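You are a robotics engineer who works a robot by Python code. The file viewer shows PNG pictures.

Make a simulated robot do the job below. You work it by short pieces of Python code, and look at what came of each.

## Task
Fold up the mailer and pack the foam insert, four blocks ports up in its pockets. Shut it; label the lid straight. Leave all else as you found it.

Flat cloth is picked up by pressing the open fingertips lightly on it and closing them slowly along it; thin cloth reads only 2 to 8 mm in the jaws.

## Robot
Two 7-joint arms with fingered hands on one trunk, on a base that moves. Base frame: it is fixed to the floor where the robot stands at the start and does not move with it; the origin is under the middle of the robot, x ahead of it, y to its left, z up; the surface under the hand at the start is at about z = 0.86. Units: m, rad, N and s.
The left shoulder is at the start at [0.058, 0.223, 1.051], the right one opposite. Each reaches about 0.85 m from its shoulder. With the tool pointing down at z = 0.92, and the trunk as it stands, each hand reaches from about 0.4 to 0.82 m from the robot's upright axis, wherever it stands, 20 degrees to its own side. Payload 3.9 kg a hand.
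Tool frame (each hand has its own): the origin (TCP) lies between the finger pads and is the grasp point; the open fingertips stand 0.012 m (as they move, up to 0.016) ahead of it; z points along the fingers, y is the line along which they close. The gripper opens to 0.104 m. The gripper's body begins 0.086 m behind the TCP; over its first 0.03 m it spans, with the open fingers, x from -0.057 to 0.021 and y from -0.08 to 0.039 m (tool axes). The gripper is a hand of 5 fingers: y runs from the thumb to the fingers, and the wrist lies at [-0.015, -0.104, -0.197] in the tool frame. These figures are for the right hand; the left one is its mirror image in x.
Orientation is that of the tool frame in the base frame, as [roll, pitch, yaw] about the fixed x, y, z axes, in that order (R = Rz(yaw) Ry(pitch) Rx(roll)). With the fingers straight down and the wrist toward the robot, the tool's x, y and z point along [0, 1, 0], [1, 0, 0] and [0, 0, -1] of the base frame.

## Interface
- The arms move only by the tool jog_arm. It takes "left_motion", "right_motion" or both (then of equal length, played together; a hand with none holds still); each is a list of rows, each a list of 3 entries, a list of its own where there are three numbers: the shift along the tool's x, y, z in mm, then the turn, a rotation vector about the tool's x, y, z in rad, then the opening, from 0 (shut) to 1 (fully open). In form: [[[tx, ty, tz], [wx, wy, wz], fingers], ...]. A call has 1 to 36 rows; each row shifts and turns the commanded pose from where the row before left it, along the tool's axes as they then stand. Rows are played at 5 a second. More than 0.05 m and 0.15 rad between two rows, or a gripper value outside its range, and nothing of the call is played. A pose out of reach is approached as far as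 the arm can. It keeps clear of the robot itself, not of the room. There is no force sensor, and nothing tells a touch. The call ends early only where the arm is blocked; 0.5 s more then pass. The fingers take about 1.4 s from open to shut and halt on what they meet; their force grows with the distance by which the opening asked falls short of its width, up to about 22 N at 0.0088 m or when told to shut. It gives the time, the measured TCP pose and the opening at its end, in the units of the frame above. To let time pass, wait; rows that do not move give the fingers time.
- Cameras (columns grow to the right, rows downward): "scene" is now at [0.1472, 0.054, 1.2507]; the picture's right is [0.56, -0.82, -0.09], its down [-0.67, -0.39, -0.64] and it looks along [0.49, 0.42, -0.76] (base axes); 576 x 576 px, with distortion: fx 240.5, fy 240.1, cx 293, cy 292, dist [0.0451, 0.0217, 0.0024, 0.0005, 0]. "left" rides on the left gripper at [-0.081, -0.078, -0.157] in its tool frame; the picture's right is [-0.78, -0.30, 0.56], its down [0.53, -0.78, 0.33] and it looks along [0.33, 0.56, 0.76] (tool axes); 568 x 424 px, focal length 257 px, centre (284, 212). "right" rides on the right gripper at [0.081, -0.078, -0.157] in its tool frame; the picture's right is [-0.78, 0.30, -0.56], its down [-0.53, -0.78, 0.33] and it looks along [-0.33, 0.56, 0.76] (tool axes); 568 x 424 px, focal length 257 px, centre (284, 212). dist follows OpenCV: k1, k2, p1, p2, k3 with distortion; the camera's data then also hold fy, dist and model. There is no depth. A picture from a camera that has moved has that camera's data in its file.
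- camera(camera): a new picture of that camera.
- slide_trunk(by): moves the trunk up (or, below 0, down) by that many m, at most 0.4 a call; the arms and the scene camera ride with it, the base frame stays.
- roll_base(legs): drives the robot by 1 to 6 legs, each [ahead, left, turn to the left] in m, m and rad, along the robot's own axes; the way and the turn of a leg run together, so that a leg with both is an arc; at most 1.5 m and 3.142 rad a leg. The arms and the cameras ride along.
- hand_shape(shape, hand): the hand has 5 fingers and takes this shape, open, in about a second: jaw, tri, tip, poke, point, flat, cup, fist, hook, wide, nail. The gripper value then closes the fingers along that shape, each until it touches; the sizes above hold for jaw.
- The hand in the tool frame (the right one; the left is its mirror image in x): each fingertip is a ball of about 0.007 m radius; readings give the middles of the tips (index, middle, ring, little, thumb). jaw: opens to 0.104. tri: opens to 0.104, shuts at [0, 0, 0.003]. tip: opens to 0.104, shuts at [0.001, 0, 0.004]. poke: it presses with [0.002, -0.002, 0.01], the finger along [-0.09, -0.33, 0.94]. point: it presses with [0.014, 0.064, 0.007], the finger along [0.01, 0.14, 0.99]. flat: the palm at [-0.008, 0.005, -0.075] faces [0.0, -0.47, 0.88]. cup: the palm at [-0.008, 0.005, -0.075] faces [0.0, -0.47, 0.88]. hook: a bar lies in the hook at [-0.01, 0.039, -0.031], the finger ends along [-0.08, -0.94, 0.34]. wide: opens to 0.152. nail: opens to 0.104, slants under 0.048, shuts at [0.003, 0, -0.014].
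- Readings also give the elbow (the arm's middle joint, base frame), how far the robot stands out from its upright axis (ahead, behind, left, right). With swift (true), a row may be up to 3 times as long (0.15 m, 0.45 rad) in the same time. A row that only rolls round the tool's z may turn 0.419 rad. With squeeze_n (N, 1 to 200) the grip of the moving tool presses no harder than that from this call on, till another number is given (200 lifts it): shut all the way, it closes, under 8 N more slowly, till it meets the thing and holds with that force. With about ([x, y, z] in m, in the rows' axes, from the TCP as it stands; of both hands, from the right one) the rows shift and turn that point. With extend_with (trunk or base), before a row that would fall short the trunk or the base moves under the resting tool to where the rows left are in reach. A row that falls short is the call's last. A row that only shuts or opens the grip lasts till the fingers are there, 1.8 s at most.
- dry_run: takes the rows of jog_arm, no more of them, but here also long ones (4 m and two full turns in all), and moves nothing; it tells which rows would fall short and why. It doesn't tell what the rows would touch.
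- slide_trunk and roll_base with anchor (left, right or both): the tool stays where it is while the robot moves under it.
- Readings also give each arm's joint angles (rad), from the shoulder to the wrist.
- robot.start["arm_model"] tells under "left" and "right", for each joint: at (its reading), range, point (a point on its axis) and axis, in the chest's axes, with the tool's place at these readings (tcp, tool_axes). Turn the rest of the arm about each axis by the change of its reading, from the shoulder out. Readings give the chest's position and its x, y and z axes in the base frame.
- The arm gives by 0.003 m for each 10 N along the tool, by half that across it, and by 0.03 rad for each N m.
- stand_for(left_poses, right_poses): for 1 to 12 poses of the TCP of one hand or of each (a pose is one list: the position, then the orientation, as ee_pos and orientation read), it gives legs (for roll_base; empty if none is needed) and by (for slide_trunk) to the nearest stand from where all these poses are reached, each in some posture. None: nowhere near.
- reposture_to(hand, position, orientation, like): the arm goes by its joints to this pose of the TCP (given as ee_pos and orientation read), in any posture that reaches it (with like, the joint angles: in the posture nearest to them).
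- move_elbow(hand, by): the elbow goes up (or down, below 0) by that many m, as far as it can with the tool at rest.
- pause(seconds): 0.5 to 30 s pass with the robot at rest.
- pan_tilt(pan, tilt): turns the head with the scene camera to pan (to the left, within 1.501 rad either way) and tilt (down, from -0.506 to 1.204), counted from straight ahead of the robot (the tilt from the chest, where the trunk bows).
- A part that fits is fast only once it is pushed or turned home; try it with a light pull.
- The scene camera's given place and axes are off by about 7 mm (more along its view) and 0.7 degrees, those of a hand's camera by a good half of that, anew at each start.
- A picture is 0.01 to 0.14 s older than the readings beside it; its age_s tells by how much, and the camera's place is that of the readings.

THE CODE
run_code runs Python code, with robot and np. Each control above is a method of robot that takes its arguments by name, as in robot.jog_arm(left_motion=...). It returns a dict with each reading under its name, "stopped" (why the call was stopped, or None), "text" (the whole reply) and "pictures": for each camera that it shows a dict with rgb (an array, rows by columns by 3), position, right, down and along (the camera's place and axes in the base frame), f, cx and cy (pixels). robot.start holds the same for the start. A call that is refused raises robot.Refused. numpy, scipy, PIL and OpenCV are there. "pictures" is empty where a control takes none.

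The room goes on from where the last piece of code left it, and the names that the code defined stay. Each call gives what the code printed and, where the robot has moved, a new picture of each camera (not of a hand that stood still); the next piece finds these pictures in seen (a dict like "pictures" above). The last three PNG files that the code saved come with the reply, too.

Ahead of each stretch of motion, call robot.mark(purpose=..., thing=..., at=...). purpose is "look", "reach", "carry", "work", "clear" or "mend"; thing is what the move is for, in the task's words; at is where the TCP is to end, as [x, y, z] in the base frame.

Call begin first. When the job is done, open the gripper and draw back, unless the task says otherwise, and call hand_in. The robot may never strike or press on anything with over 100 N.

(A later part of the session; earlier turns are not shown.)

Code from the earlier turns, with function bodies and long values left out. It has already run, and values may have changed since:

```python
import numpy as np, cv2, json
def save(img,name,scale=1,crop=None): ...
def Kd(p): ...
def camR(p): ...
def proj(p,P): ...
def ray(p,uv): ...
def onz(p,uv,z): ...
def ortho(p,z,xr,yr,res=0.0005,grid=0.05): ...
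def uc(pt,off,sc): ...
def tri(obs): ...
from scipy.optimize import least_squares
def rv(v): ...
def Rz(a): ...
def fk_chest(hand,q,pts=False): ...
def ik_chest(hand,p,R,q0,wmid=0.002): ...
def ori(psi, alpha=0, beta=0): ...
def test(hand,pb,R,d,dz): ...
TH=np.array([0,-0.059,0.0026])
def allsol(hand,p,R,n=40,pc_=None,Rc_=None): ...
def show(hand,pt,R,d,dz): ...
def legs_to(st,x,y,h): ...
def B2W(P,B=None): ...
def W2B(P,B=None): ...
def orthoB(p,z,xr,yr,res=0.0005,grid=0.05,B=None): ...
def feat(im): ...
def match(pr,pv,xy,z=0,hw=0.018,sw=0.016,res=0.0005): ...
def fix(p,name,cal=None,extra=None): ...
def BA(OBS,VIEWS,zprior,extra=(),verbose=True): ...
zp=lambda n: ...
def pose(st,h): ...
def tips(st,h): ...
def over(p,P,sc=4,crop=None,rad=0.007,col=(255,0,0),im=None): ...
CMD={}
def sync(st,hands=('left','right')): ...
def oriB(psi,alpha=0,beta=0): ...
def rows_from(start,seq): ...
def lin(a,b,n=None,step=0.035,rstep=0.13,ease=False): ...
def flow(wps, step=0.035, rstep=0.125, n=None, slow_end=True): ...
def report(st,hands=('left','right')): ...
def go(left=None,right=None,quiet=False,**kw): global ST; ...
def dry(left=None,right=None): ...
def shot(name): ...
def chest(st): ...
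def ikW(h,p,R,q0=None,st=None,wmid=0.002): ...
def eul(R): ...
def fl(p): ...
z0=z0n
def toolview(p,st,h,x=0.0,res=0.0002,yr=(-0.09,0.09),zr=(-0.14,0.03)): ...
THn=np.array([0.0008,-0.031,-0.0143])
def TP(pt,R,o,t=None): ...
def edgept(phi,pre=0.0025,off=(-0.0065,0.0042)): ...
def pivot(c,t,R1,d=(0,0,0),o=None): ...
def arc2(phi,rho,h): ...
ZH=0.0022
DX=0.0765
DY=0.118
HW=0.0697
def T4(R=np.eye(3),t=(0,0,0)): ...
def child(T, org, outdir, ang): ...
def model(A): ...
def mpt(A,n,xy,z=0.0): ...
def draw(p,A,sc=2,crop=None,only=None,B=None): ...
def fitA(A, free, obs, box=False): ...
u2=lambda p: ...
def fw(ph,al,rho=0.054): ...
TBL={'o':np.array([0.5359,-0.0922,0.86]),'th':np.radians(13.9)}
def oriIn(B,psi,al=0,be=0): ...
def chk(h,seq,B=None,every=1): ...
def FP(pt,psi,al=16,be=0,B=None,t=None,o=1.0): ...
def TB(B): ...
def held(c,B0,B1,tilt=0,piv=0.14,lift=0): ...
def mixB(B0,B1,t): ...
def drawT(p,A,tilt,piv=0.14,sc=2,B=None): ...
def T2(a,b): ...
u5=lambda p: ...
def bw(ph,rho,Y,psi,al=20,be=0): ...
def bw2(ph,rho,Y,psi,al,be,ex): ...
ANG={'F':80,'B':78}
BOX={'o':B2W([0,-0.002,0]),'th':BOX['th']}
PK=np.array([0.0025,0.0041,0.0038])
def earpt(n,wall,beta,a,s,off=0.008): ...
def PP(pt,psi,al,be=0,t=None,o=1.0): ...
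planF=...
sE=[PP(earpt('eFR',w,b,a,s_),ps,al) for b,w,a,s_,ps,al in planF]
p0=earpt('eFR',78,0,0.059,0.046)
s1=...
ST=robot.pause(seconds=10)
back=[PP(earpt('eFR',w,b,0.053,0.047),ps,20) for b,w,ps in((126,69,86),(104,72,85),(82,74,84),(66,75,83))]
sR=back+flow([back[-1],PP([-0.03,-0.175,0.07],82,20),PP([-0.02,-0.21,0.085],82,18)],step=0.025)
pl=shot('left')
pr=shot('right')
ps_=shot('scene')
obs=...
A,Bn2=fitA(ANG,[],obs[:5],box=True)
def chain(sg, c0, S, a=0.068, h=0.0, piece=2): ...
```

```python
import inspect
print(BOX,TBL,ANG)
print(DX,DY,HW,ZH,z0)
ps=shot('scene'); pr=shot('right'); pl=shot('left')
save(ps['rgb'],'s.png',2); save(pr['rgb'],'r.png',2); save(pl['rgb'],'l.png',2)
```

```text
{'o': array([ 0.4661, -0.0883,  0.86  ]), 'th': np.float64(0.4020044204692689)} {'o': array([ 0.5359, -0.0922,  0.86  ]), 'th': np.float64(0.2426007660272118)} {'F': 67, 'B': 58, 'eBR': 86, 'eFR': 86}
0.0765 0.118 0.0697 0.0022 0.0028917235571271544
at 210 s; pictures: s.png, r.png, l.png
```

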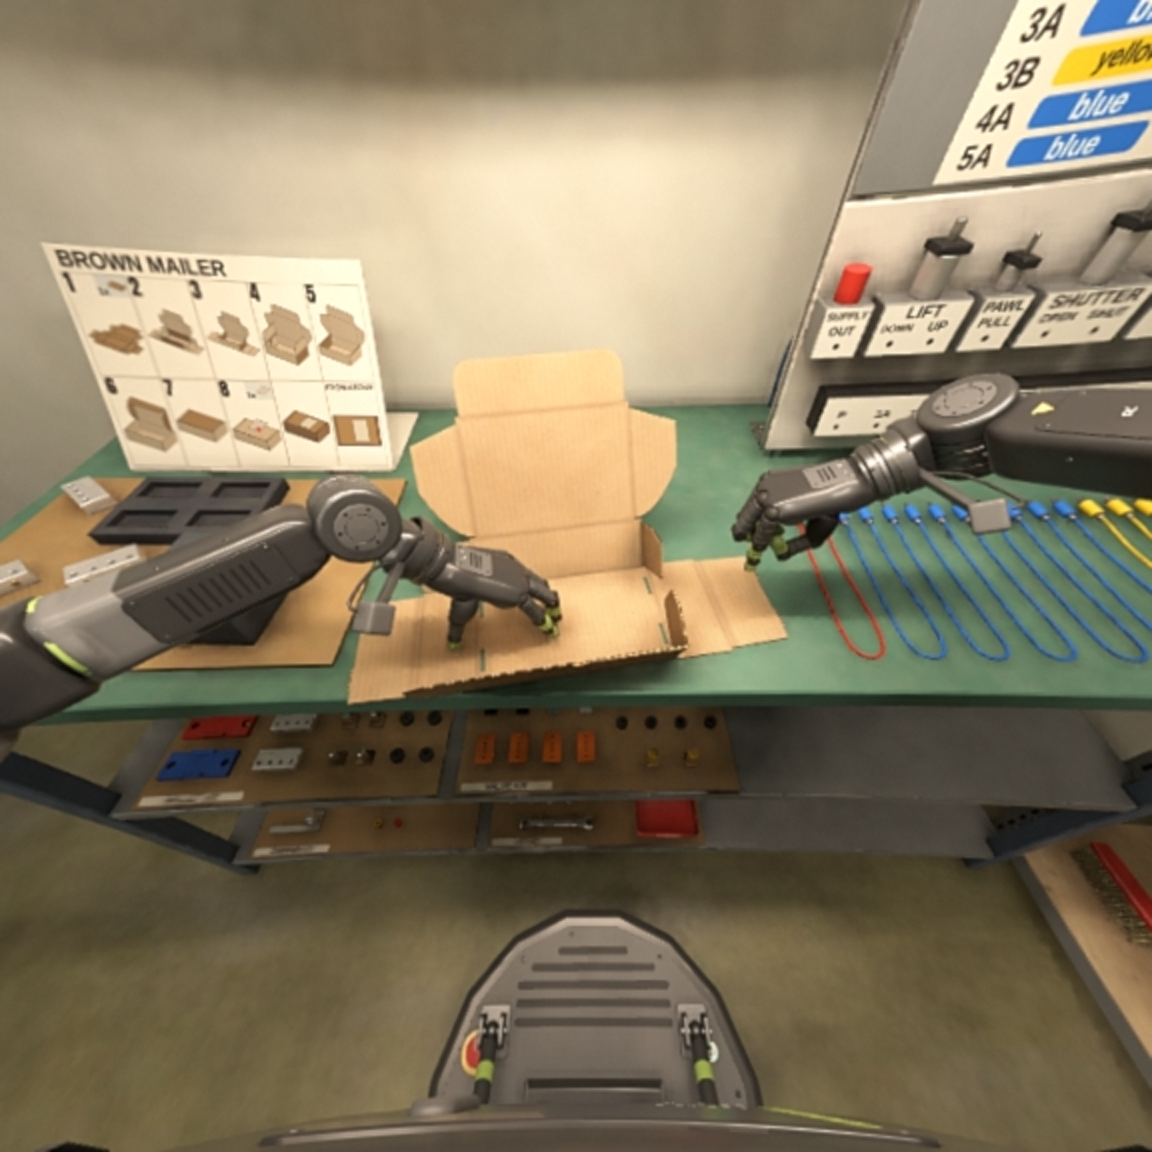

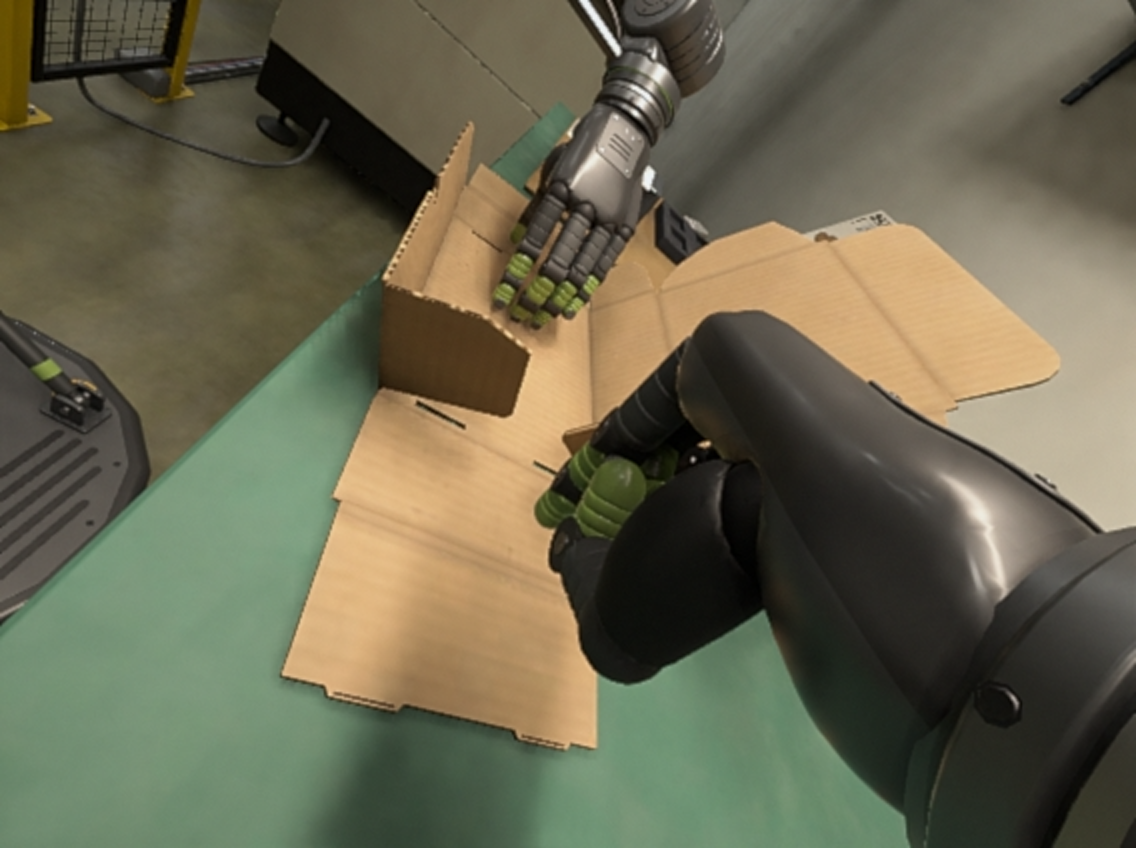

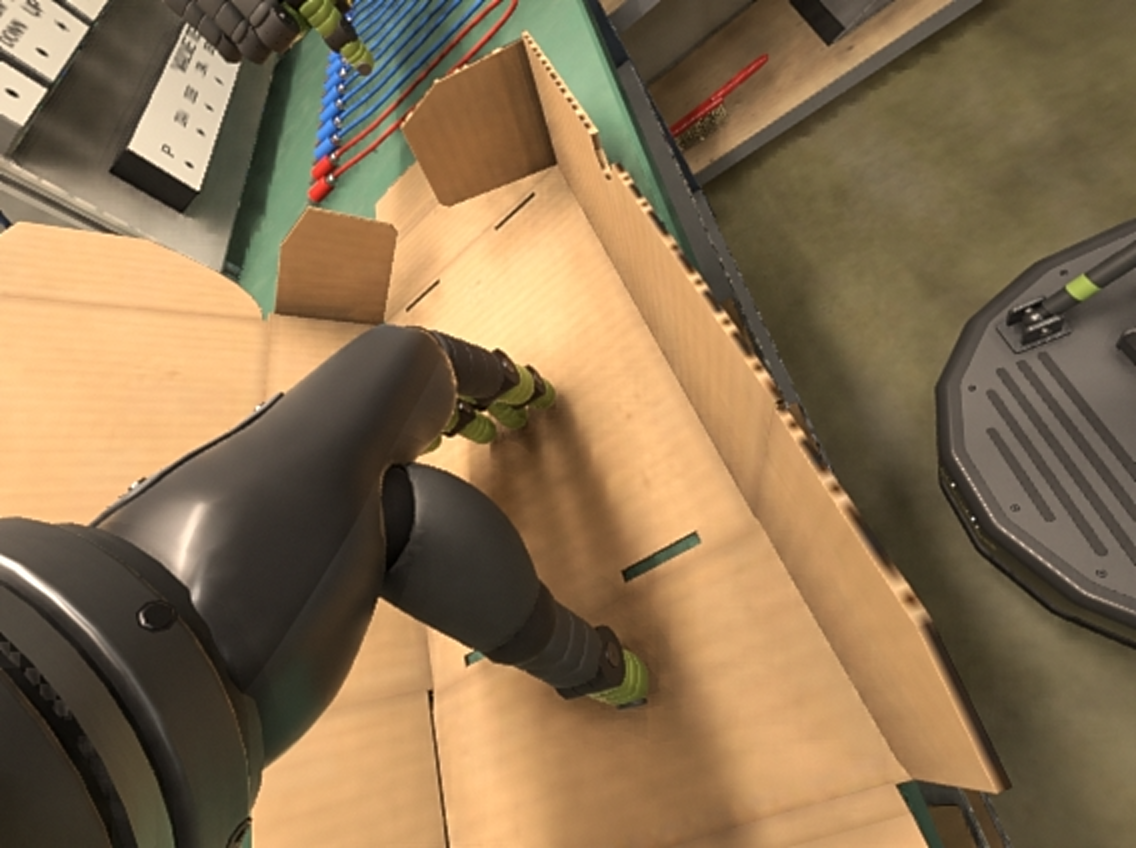

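```python
np.set_printoptions(precision=4,suppress=True)
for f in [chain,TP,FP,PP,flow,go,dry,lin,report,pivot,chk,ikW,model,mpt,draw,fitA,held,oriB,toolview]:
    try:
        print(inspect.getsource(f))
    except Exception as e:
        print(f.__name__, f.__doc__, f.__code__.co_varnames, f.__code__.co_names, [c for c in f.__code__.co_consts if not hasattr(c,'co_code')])
print(chain(-1,0,0),chain(-1,0,12),chain(-1,90,90),chain(-1,90,180),chain(-1,90,0,0.068,0.01),chain(-1,0,0,0.03,0.01,0))
print(TH,THn,PK)
print(CMD)
```

```text
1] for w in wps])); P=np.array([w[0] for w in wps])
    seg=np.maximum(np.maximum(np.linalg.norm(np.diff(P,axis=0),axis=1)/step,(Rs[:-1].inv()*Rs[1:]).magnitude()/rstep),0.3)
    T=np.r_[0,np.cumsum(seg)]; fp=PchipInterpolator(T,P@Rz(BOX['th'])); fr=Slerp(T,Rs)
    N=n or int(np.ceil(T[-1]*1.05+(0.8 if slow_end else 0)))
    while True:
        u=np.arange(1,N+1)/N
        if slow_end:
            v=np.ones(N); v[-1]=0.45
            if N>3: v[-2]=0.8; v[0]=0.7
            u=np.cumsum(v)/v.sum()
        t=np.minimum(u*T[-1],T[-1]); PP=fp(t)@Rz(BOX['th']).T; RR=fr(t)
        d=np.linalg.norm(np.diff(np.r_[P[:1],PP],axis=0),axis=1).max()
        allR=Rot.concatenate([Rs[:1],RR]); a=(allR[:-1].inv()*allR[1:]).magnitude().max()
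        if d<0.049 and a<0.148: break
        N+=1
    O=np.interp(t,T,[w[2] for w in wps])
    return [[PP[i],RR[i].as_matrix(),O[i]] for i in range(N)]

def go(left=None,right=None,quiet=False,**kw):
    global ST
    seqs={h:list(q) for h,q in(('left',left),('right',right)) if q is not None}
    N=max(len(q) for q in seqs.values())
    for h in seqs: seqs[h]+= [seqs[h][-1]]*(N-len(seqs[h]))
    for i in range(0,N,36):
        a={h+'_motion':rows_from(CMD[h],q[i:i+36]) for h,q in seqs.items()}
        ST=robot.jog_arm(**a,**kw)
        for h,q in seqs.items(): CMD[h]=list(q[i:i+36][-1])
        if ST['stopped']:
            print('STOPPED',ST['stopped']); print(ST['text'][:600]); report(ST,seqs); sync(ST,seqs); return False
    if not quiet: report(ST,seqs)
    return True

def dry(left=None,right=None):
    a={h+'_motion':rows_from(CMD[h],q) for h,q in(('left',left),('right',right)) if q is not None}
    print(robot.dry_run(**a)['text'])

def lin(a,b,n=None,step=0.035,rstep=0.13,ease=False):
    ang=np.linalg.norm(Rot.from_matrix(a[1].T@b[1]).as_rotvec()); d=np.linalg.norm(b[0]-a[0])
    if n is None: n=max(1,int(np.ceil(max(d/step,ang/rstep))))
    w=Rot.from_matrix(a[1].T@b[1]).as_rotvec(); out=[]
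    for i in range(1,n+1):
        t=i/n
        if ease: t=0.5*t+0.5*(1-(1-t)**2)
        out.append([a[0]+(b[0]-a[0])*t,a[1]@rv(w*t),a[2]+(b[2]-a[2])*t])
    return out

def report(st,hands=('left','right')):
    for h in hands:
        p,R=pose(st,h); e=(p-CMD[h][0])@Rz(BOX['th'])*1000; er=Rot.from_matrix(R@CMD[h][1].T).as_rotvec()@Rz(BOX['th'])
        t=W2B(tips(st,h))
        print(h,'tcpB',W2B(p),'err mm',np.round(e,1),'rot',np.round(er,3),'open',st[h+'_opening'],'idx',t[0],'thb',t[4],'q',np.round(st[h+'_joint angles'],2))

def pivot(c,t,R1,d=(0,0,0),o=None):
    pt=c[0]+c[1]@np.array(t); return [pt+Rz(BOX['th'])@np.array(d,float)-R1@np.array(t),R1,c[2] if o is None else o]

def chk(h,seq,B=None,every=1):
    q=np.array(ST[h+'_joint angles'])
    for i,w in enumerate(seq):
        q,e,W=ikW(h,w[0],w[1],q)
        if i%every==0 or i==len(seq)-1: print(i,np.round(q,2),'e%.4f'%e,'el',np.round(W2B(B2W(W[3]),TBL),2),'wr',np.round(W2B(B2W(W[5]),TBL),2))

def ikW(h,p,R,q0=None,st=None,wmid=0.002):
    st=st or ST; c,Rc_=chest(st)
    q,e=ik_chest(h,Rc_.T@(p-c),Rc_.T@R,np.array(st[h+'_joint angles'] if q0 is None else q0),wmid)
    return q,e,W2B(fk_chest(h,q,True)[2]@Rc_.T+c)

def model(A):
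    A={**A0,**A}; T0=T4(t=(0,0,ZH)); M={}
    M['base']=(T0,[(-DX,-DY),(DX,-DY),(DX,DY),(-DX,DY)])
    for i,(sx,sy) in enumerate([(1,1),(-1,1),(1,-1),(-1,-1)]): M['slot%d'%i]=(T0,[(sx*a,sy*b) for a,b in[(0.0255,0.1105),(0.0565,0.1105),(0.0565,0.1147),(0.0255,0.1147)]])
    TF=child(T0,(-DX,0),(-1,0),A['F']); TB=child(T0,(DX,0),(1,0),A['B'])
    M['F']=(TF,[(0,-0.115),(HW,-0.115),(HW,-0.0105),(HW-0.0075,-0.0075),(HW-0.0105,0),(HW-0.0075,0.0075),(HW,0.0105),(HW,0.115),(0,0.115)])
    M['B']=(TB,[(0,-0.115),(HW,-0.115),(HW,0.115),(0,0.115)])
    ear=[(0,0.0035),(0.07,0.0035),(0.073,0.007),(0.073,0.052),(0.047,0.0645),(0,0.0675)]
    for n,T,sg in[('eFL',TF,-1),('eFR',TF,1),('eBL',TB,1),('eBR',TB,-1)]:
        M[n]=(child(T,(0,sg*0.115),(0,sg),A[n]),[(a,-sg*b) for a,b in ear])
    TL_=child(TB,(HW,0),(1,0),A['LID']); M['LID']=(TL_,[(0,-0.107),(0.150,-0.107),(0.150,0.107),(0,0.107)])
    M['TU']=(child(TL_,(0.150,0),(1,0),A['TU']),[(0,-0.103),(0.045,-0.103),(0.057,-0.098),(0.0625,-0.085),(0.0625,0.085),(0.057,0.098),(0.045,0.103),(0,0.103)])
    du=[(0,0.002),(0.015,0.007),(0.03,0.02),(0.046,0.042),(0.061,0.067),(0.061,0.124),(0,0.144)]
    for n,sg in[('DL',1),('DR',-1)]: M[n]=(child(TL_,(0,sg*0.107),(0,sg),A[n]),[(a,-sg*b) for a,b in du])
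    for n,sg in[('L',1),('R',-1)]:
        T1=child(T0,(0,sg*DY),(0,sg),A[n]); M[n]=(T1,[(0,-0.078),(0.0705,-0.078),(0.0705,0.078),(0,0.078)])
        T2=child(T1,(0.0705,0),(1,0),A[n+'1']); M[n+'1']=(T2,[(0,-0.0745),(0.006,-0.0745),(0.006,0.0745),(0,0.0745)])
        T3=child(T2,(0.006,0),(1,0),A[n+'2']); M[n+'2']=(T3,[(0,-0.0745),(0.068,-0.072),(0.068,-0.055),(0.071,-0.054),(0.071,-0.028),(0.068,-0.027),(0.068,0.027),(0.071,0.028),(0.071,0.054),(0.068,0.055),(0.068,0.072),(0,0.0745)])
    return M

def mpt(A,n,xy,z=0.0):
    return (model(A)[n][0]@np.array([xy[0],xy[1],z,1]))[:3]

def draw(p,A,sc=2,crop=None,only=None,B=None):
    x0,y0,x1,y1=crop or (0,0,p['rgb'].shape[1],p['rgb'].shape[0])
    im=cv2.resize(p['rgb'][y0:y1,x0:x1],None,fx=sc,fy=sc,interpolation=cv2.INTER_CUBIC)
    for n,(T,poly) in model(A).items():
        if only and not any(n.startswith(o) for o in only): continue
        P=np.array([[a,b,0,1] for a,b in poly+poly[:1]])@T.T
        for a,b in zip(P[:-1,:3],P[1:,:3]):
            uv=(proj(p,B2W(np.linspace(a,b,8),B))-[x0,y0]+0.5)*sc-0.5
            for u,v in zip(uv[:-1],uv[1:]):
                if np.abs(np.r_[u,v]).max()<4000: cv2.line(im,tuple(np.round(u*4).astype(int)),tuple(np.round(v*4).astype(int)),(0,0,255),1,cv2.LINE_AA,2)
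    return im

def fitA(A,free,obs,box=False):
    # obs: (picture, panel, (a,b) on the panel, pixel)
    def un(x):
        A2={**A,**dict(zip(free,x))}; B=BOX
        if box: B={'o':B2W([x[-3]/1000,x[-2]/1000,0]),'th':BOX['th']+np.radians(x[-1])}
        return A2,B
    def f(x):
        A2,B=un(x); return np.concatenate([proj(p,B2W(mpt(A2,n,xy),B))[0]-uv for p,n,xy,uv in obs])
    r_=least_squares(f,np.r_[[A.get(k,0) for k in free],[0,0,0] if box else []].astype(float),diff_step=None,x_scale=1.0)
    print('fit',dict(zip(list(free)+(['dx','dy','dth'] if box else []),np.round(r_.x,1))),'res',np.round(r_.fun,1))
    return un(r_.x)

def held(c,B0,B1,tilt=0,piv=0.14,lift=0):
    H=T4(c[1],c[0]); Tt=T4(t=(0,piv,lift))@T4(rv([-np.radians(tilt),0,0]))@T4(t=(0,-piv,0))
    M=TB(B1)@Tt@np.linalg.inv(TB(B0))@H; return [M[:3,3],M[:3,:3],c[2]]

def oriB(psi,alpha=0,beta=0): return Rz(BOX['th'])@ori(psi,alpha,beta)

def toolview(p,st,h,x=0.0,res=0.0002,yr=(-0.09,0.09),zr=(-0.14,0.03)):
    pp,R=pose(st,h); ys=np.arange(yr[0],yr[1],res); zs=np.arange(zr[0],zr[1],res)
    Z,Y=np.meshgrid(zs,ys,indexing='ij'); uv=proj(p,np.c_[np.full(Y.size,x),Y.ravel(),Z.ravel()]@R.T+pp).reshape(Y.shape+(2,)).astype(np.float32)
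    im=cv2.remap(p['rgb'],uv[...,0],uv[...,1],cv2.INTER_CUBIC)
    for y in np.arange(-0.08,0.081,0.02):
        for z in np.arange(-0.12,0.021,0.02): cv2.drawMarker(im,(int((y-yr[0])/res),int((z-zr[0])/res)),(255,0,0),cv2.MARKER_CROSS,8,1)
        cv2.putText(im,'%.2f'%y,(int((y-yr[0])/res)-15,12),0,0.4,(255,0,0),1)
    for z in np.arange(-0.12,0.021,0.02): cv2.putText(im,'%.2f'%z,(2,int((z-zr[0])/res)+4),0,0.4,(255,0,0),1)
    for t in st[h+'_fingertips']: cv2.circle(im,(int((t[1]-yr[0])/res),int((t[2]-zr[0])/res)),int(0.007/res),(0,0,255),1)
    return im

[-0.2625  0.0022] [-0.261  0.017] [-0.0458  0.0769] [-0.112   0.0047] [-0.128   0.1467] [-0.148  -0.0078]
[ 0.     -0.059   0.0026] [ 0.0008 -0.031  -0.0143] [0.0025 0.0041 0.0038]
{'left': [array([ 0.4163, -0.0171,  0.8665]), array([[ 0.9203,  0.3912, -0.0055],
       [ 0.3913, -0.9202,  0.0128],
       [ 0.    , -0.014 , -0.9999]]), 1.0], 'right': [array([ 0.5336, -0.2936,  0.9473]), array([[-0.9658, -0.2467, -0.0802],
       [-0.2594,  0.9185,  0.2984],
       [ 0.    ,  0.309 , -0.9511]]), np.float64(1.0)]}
at 210 s; pictures: none, as the robot has not moved
```

```python
Xs=-0.005; YE=-0.2628
def scoop_path(sg,YE,Xs,t):
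    psi=-90*sg
    sc=[TP((Xs,YE+sg*0.010,0.0065),oriB(psi,6),0.46,t),TP((Xs,YE+sg*0.0065,0.0058),oriB(psi,6),0.46,t),TP((Xs,YE+sg*0.003,0.0058),oriB(psi,6),0.46,t)]
    for al,z in zip([11,17,23,29,35,40],[0.006,0.0065,0.0078,0.010,0.013,0.017]):
        sc.append(TP((Xs,YE+sg*0.003,z),oriB(psi,al),0.46,t))
    return sc
def raise_pts(sg):
    out=[]
    for c0,S,al in [(0,20,40),(0,30,40),(10,42,40),(22,48,40),(34,54,40),(45,62,38),(54,72,35),(60,84,32),(65,96,28),(68,106,25)]:
        Th=c0+S
        if Th<103: y,z=chain(sg,c0,S)+np.array([sg*0.0075,0.001])
        else: y,z=chain(sg,c0,S,0.068-0.010*(Th-103)/71,0.008)
        out.append((y,z,al))
    return out
print(np.array(raise_pts(-1)))
app=flow([CMD['right'][:2]+[0.46],TP((Xs,YE-0.013,0.035),oriB(90,8),0.46),TP((Xs,YE-0.012,0.013),oriB(90,6),0.46)],n=7)
sc=scoop_path(-1,YE,Xs,THn)
rs=flow([sc[-1]]+[TP((Xs,y,z),oriB(90,al),0.46) for y,z,al in raise_pts(-1)],step=0.014)
print(len(app),len(sc),len(rs))
dry(right=(app+sc+rs)[:36]); chk('right',app+sc+rs,every=4)
```

```text
[[-0.2658  0.0275 40.    ]
 [-0.2607  0.0388 40.    ]
 [-0.2419  0.0721 40.    ]
 [-0.2183  0.0978 40.    ]
 [-0.1892  0.1158 40.    ]
 [-0.1572  0.1247 38.    ]
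 [-0.1278  0.1223 35.    ]
 [-0.1064  0.1122 32.    ]
 [-0.0915  0.0987 28.    ]
 [-0.0845  0.0867 25.    ]]
7 9 20
every row is in reach
right fingertips at the last pose, as now bent (base frame): [[0.48, -0.135, 0.944], [0.5, -0.155, 0.987], [0.517, -0.154, 0.993], [0.53, -0.154, 0.998], [0.485, -0.157, 0.982]]
0 [ 1.41  0.9  -1.42  1.37 -0.8   1.21  1.79] e0.0000 el [-0.3  -0.47  0.25] wr [-0.02 -0.36  0.24]
4 [ 1.4   0.79 -1.48  1.2  -0.91  1.31  1.66] e0.0000 el [-0.28 -0.45  0.24] wr [ 0.   -0.35  0.2 ]
8 [ 1.35  0.76 -1.47  1.2  -0.97  1.28  1.66] e0.0000 el [-0.28 -0.44  0.23] wr [ 0.   -0.33  0.18]
12 [ 1.28  0.76 -1.43  1.04 -0.67  1.37  1.45] e0.0000 el [-0.28 -0.44  0.21] wr [ 0.01 -0.38  0.15]
16 [ 1.24  0.72 -1.4   0.86 -0.39  1.54  1.31] e0.0000 el [-0.28 -0.43  0.2 ] wr [ 0.01 -0.41  0.12]
20 [ 1.29  0.77 -1.38  1.04 -0.4   1.44  1.44] e0.0000 el [-0.28 -0.44  0.22] wr [ 0.01 -0.39  0.17]
24 [ 1.33  0.78 -1.35  1.2  -0.42  1.33  1.56] e0.0000 el [-0.28 -0.45  0.23] wr [ 0.   -0.35  0.2 ]
28 [ 1.36  0.74 -1.36  1.33 -0.49  1.18  1.67] e0.0000 el [-0.27 -0.44  0.23] wr [-0.01 -0.29  0.23]
32 [ 1.38  0.67 -1.4   1.4  -0.64  1.06  1.79] e0.0000 el [-0.26 -0.42  0.23] wr [-0.02 -0.23  0.23]
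35 [ 1.39  0.62 -1.44  1.42 -0.76  1.01  1.87] e0.0000 el [-0.25 -0.4   0.23] wr [-0.02 -0.2   0.22]
at 213 s; pictures: scene
```

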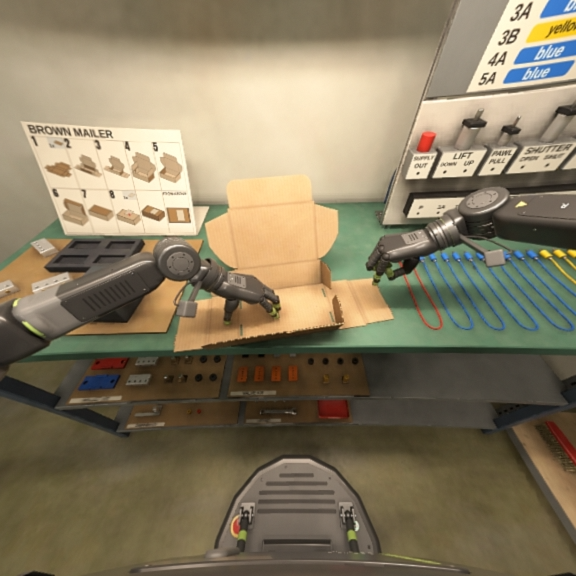

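```python
robot.mark(purpose='reach',thing='right side wall of the mailer',at=list(map(float,sc[0][0])))
ST=robot.hand_shape(shape='nail',hand='right'); CMD['right'][2]=1.0
go(right=app)
print(ST['right_fingertips'], W2B(tips(ST,'right')))
pr=shot('right'); save(draw(pr,ANG,2,only=['R','base']),'r.png',1)
```

```text
right tcpB [-0.0025 -0.2433  0.0009] err mm [ 1.7 -0.8 -1.1] rot [-0.    -0.     0.003] open 0.0487 idx [-0.0037 -0.2137  0.0174] thb [-0.0033 -0.2761  0.0116] q [ 1.72  0.7  -2.16  1.18 -0.44  1.1   1.4 ]
[[0.0011, 0.0311, -0.0133], [-0.0096, -0.0042, -0.0466], [-0.0249, -0.0076, -0.0545], [-0.0361, -0.008, -0.0624], [0.0009, -0.0315, -0.0141]] [[-0.0037 -0.2137  0.0174]
 [ 0.0071 -0.2523  0.0468]
 [ 0.0224 -0.2564  0.0543]
 [ 0.0336 -0.2576  0.0621]
 [-0.0033 -0.2761  0.0116]]
at 216 s; pictures: scene, right, r.png
```

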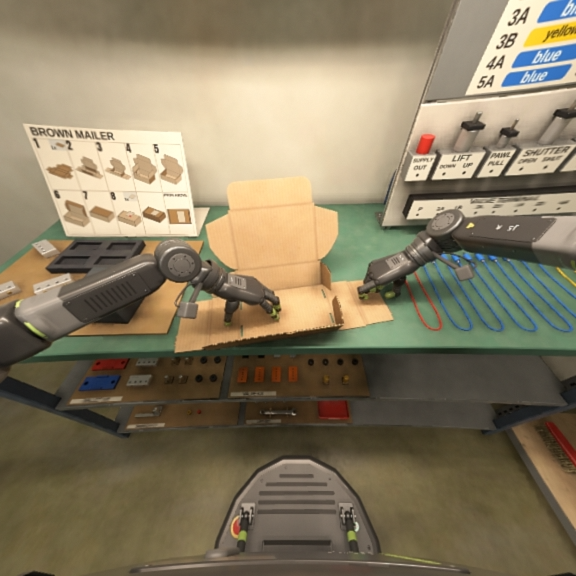

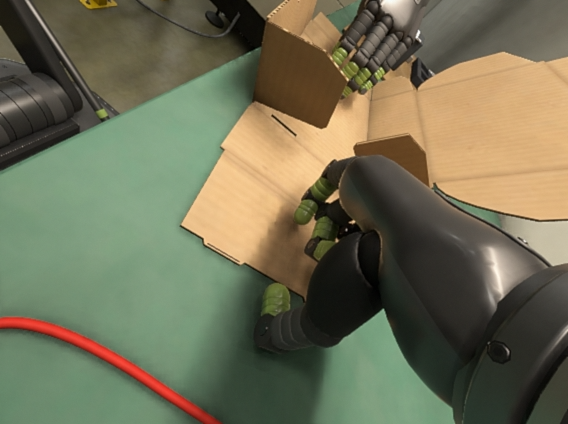

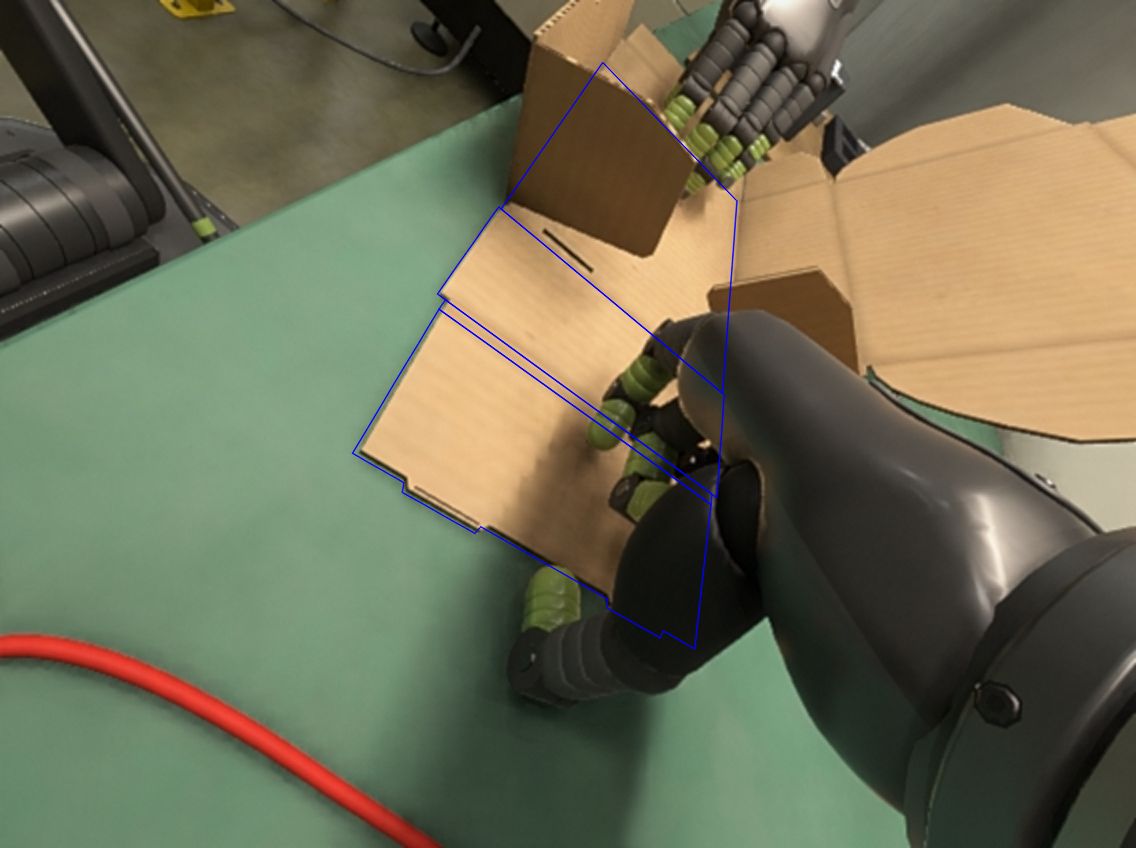

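```python
sc=scoop_path(-1,YE+0.001,Xs,THn)
RP=raise_pts(-1)
W=[TP((Xs,y+0.001,z),oriB(90,al),0.46) for y,z,al in RP]
robot.mark(purpose='work',thing='right side wall of the mailer',at=list(map(float,W[-1][0])))
go(right=sc+[W[0],W[1]])
pr=shot('right'); save(draw(pr,{**ANG,'R':0,'R1':15,'R2':15},2,only=['R','base']),'r.png',1)
```

```text
right tcpB [-0.0039 -0.2302  0.0485] err mm [ 0.3 -3.4  0.8] rot [-0.003 -0.004 -0.002] open 0.0475 idx [-0.0051 -0.2148  0.0786] thb [-0.005  -0.2633  0.0396] q [ 1.44  0.72 -1.86  0.89 -0.06  1.49  1.18]
at 219 s; pictures: scene, right, r.png
```

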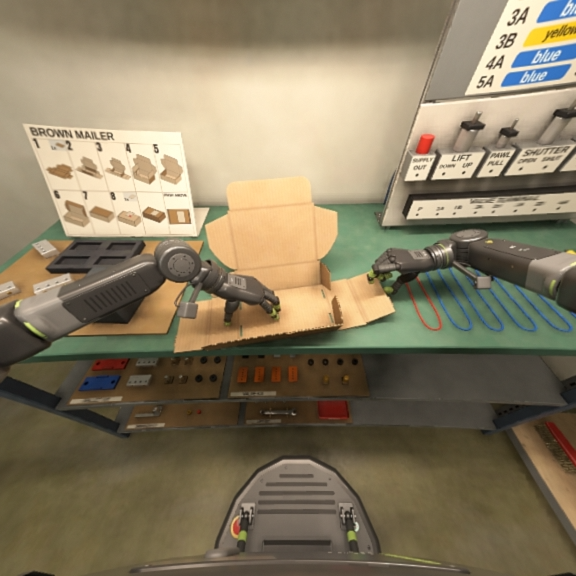

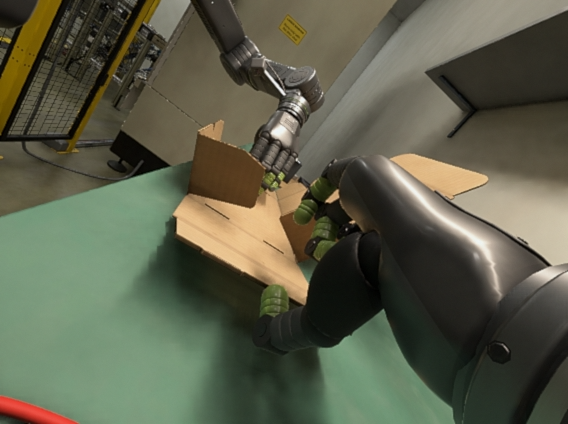

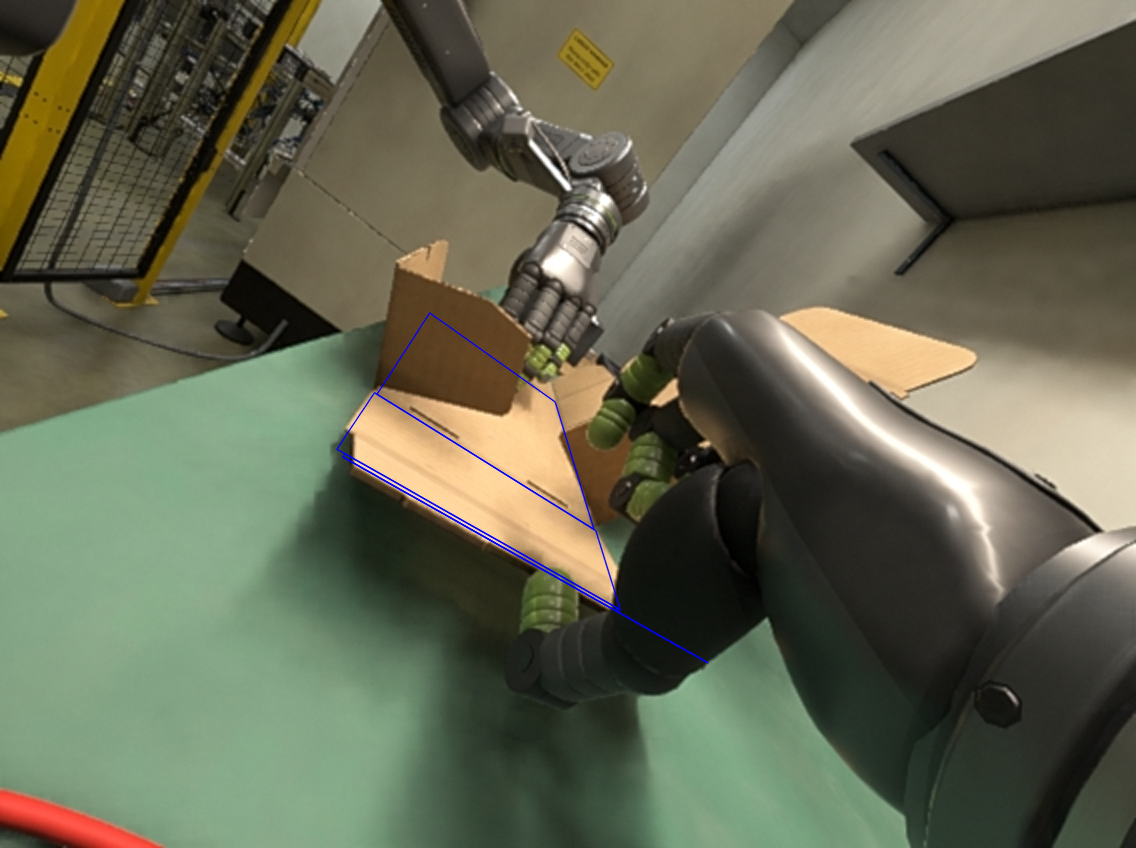

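```python
save(pr['rgb'],'r.png',5,(150,170,350,330))
ps=shot('scene'); save(draw(ps,{**ANG,'R':7,'R1':7,'R2':7},6,(300,240,440,350),only=['R','base','eFR','eBR']),'s.png',1)
pl=shot('left'); save(draw(pl,{**ANG,'R':7,'R1':7,'R2':7},3,(100,0,400,250)),'l.png',1)
ST2=robot.camera(camera='scene'); print(ST2.keys())
```

```text
dict_keys(['stopped', 'text', 'taken', 'pictures'])
at 222 s; pictures: r.png, s.png, l.png
```

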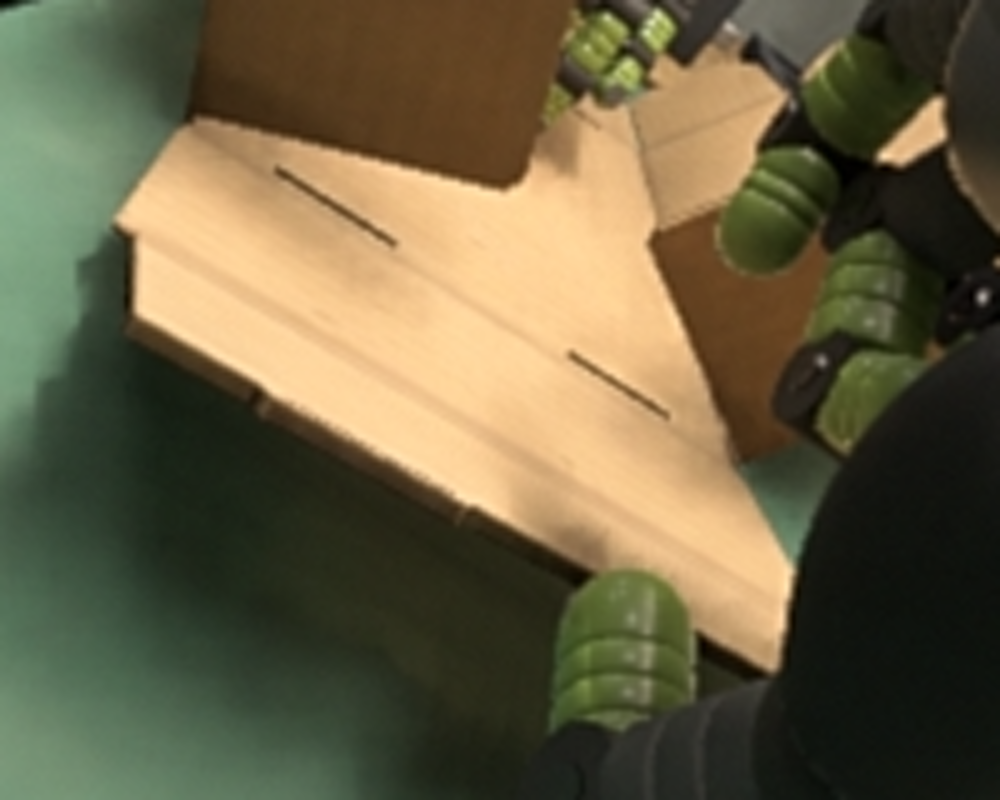

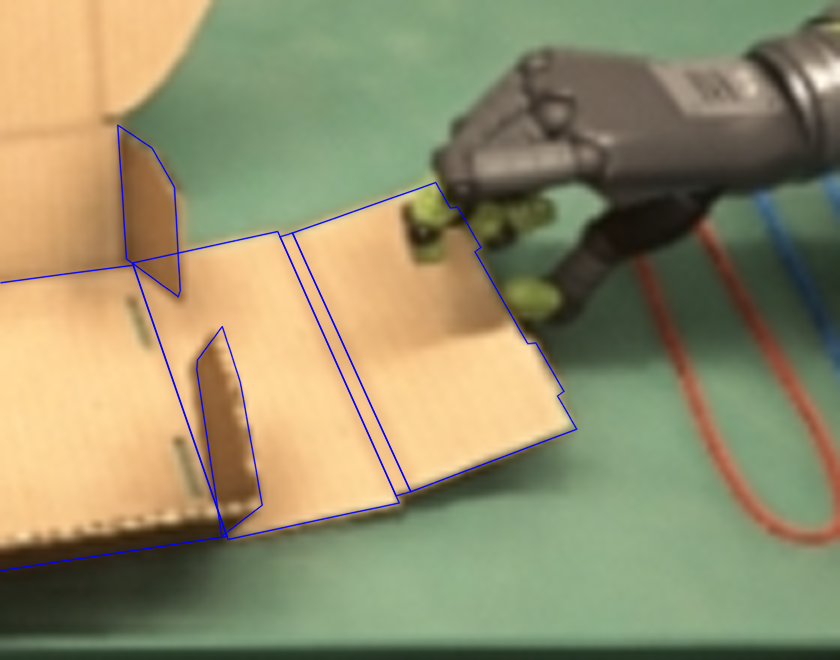

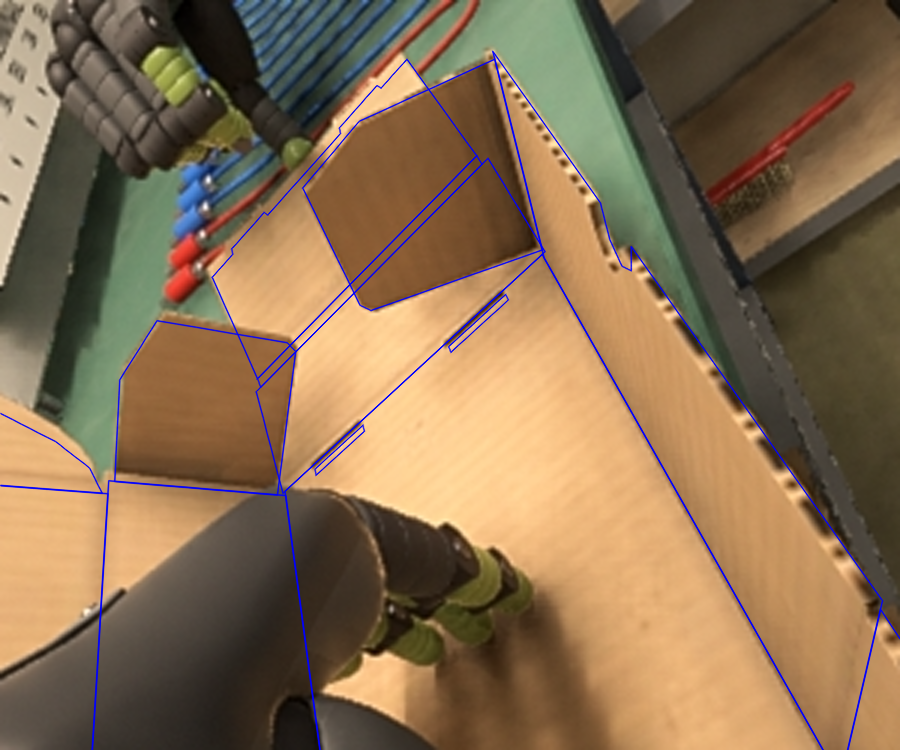

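```python
ST=robot.pause(seconds=0.5); report(ST)
A={**ANG,'R':7,'R1':7,'R2':7}
def fitR(A,obs,sg=-1):
    n='R' if sg<0 else 'L'
    def f(x):
        A2={**A,n:x[0],n+'1':x[1]/2,n+'2':x[1]/2}
        return np.concatenate([proj(p,B2W(mpt(A2,nm,xy,z)))[0]-uv for p,nm,xy,z,uv in obs])
    r_=least_squares(f,[A[n],A[n+'1']*2]); print('c0,S',np.round(r_.x,1),'res',np.round(r_.fun,1))
    return {**A,n:r_.x[0],n+'1':r_.x[1]/2,n+'2':r_.x[1]/2}
A=fitR(A,[(pr,'R',(0.0705,-0.078),0.001,uc((114,220),(150,170),5)),(pr,'R2',(0.068,-0.072),0.001,uc((133,314),(150,170),5)),(pr,'R2',(0.068,-0.027),0.001,uc((470,505),(150,170),5))])
print(mpt(A,'R2',(0.068,0)))
save(toolview(pr,ST,'right',0.0),'r.png',1)
```

```text
left tcpB [-0.0163  0.0845  0.014 ] err mm [ 1.7 -0.5  7.5] rot [-0.033 -0.012  0.001] open 0.096 idx [-0.0217  0.0266  0.0118] thb [-0.0162  0.144   0.0111] q [ 1.15  0.8  -1.23  1.8   1.58 -1.05 -0.55]
right tcpB [-0.0035 -0.2298  0.0485] err mm [ 0.7 -3.   0.8] rot [-0.003 -0.004 -0.002] open 0.0481 idx [-0.0047 -0.2144  0.0786] thb [-0.0051 -0.2632  0.039 ] q [ 1.44  0.72 -1.86  0.88 -0.05  1.49  1.18]
c0,S [ 6.8 15.3] res [1.8 1.6 1.3 1.  1.5 0.8]
[ 0.     -0.2568  0.0378]
at 225 s; pictures: scene, r.png
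```

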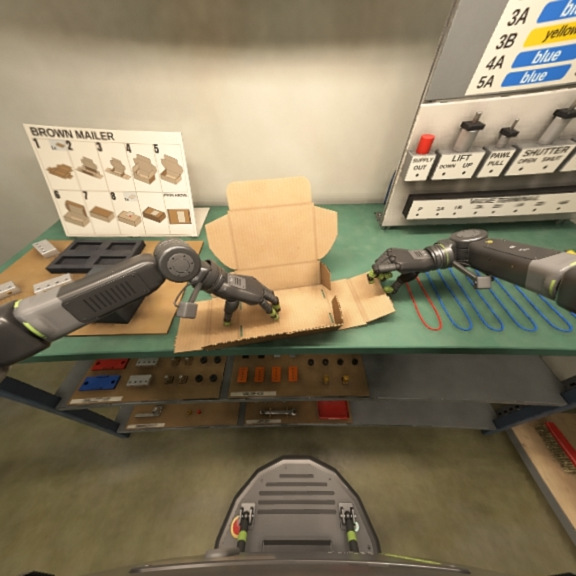

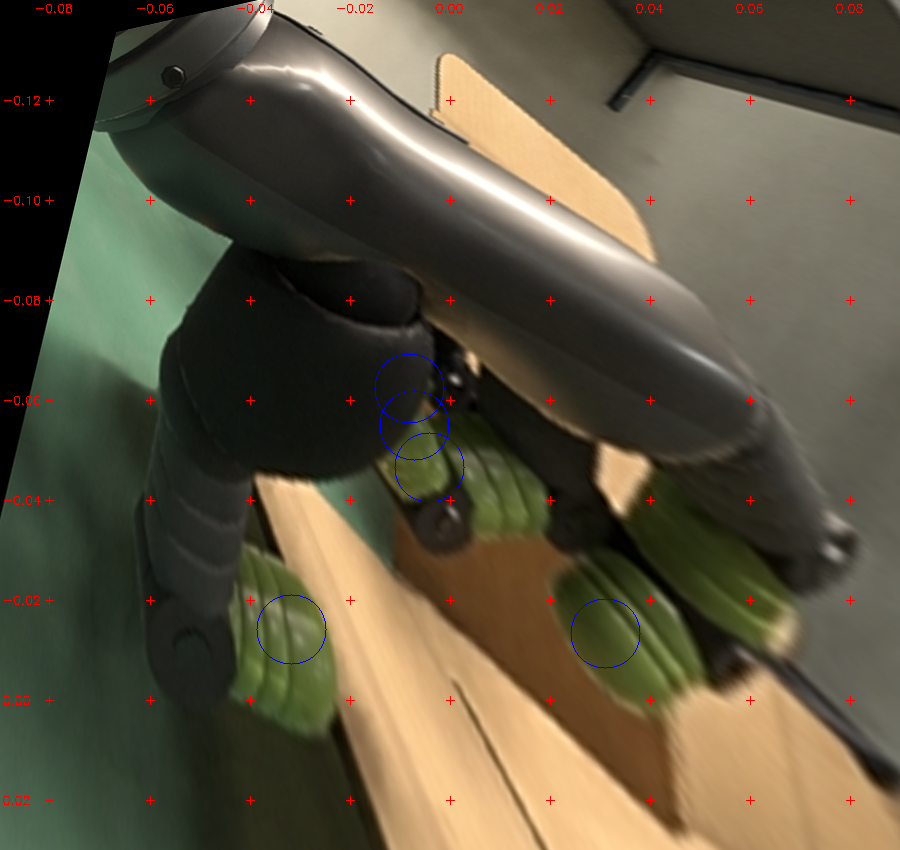

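```python
rs=flow([CMD['right']]+W[2:],step=0.015)
print(len(rs))
go(right=rs)
pr=shot('right'); ps=shot('scene'); pl=shot('left')
A={**ANG,'R':68,'R1':53,'R2':53}
save(draw(pr,A,2,only=['R','base']),'r.png',1)
save(draw(ps,A,6,(280,220,420,350),only=['R','base','eFR','eBR']),'s.png',1)
save(draw(pl,A,3,(100,0,400,250)),'l.png',1)
```

```text
18
right tcpB [-0.0041 -0.0495  0.09  ] err mm [ 0.1 -0.1  3.1] rot [-0.004 -0.001  0.004] open 0.0471 idx [-0.0053 -0.0268  0.1151] thb [-0.0052 -0.0829  0.0908] q [ 1.71  0.58 -1.97  1.41 -0.23  0.88  1.54]
at 232 s; pictures: scene, right, r.png, s.png, l.png
```

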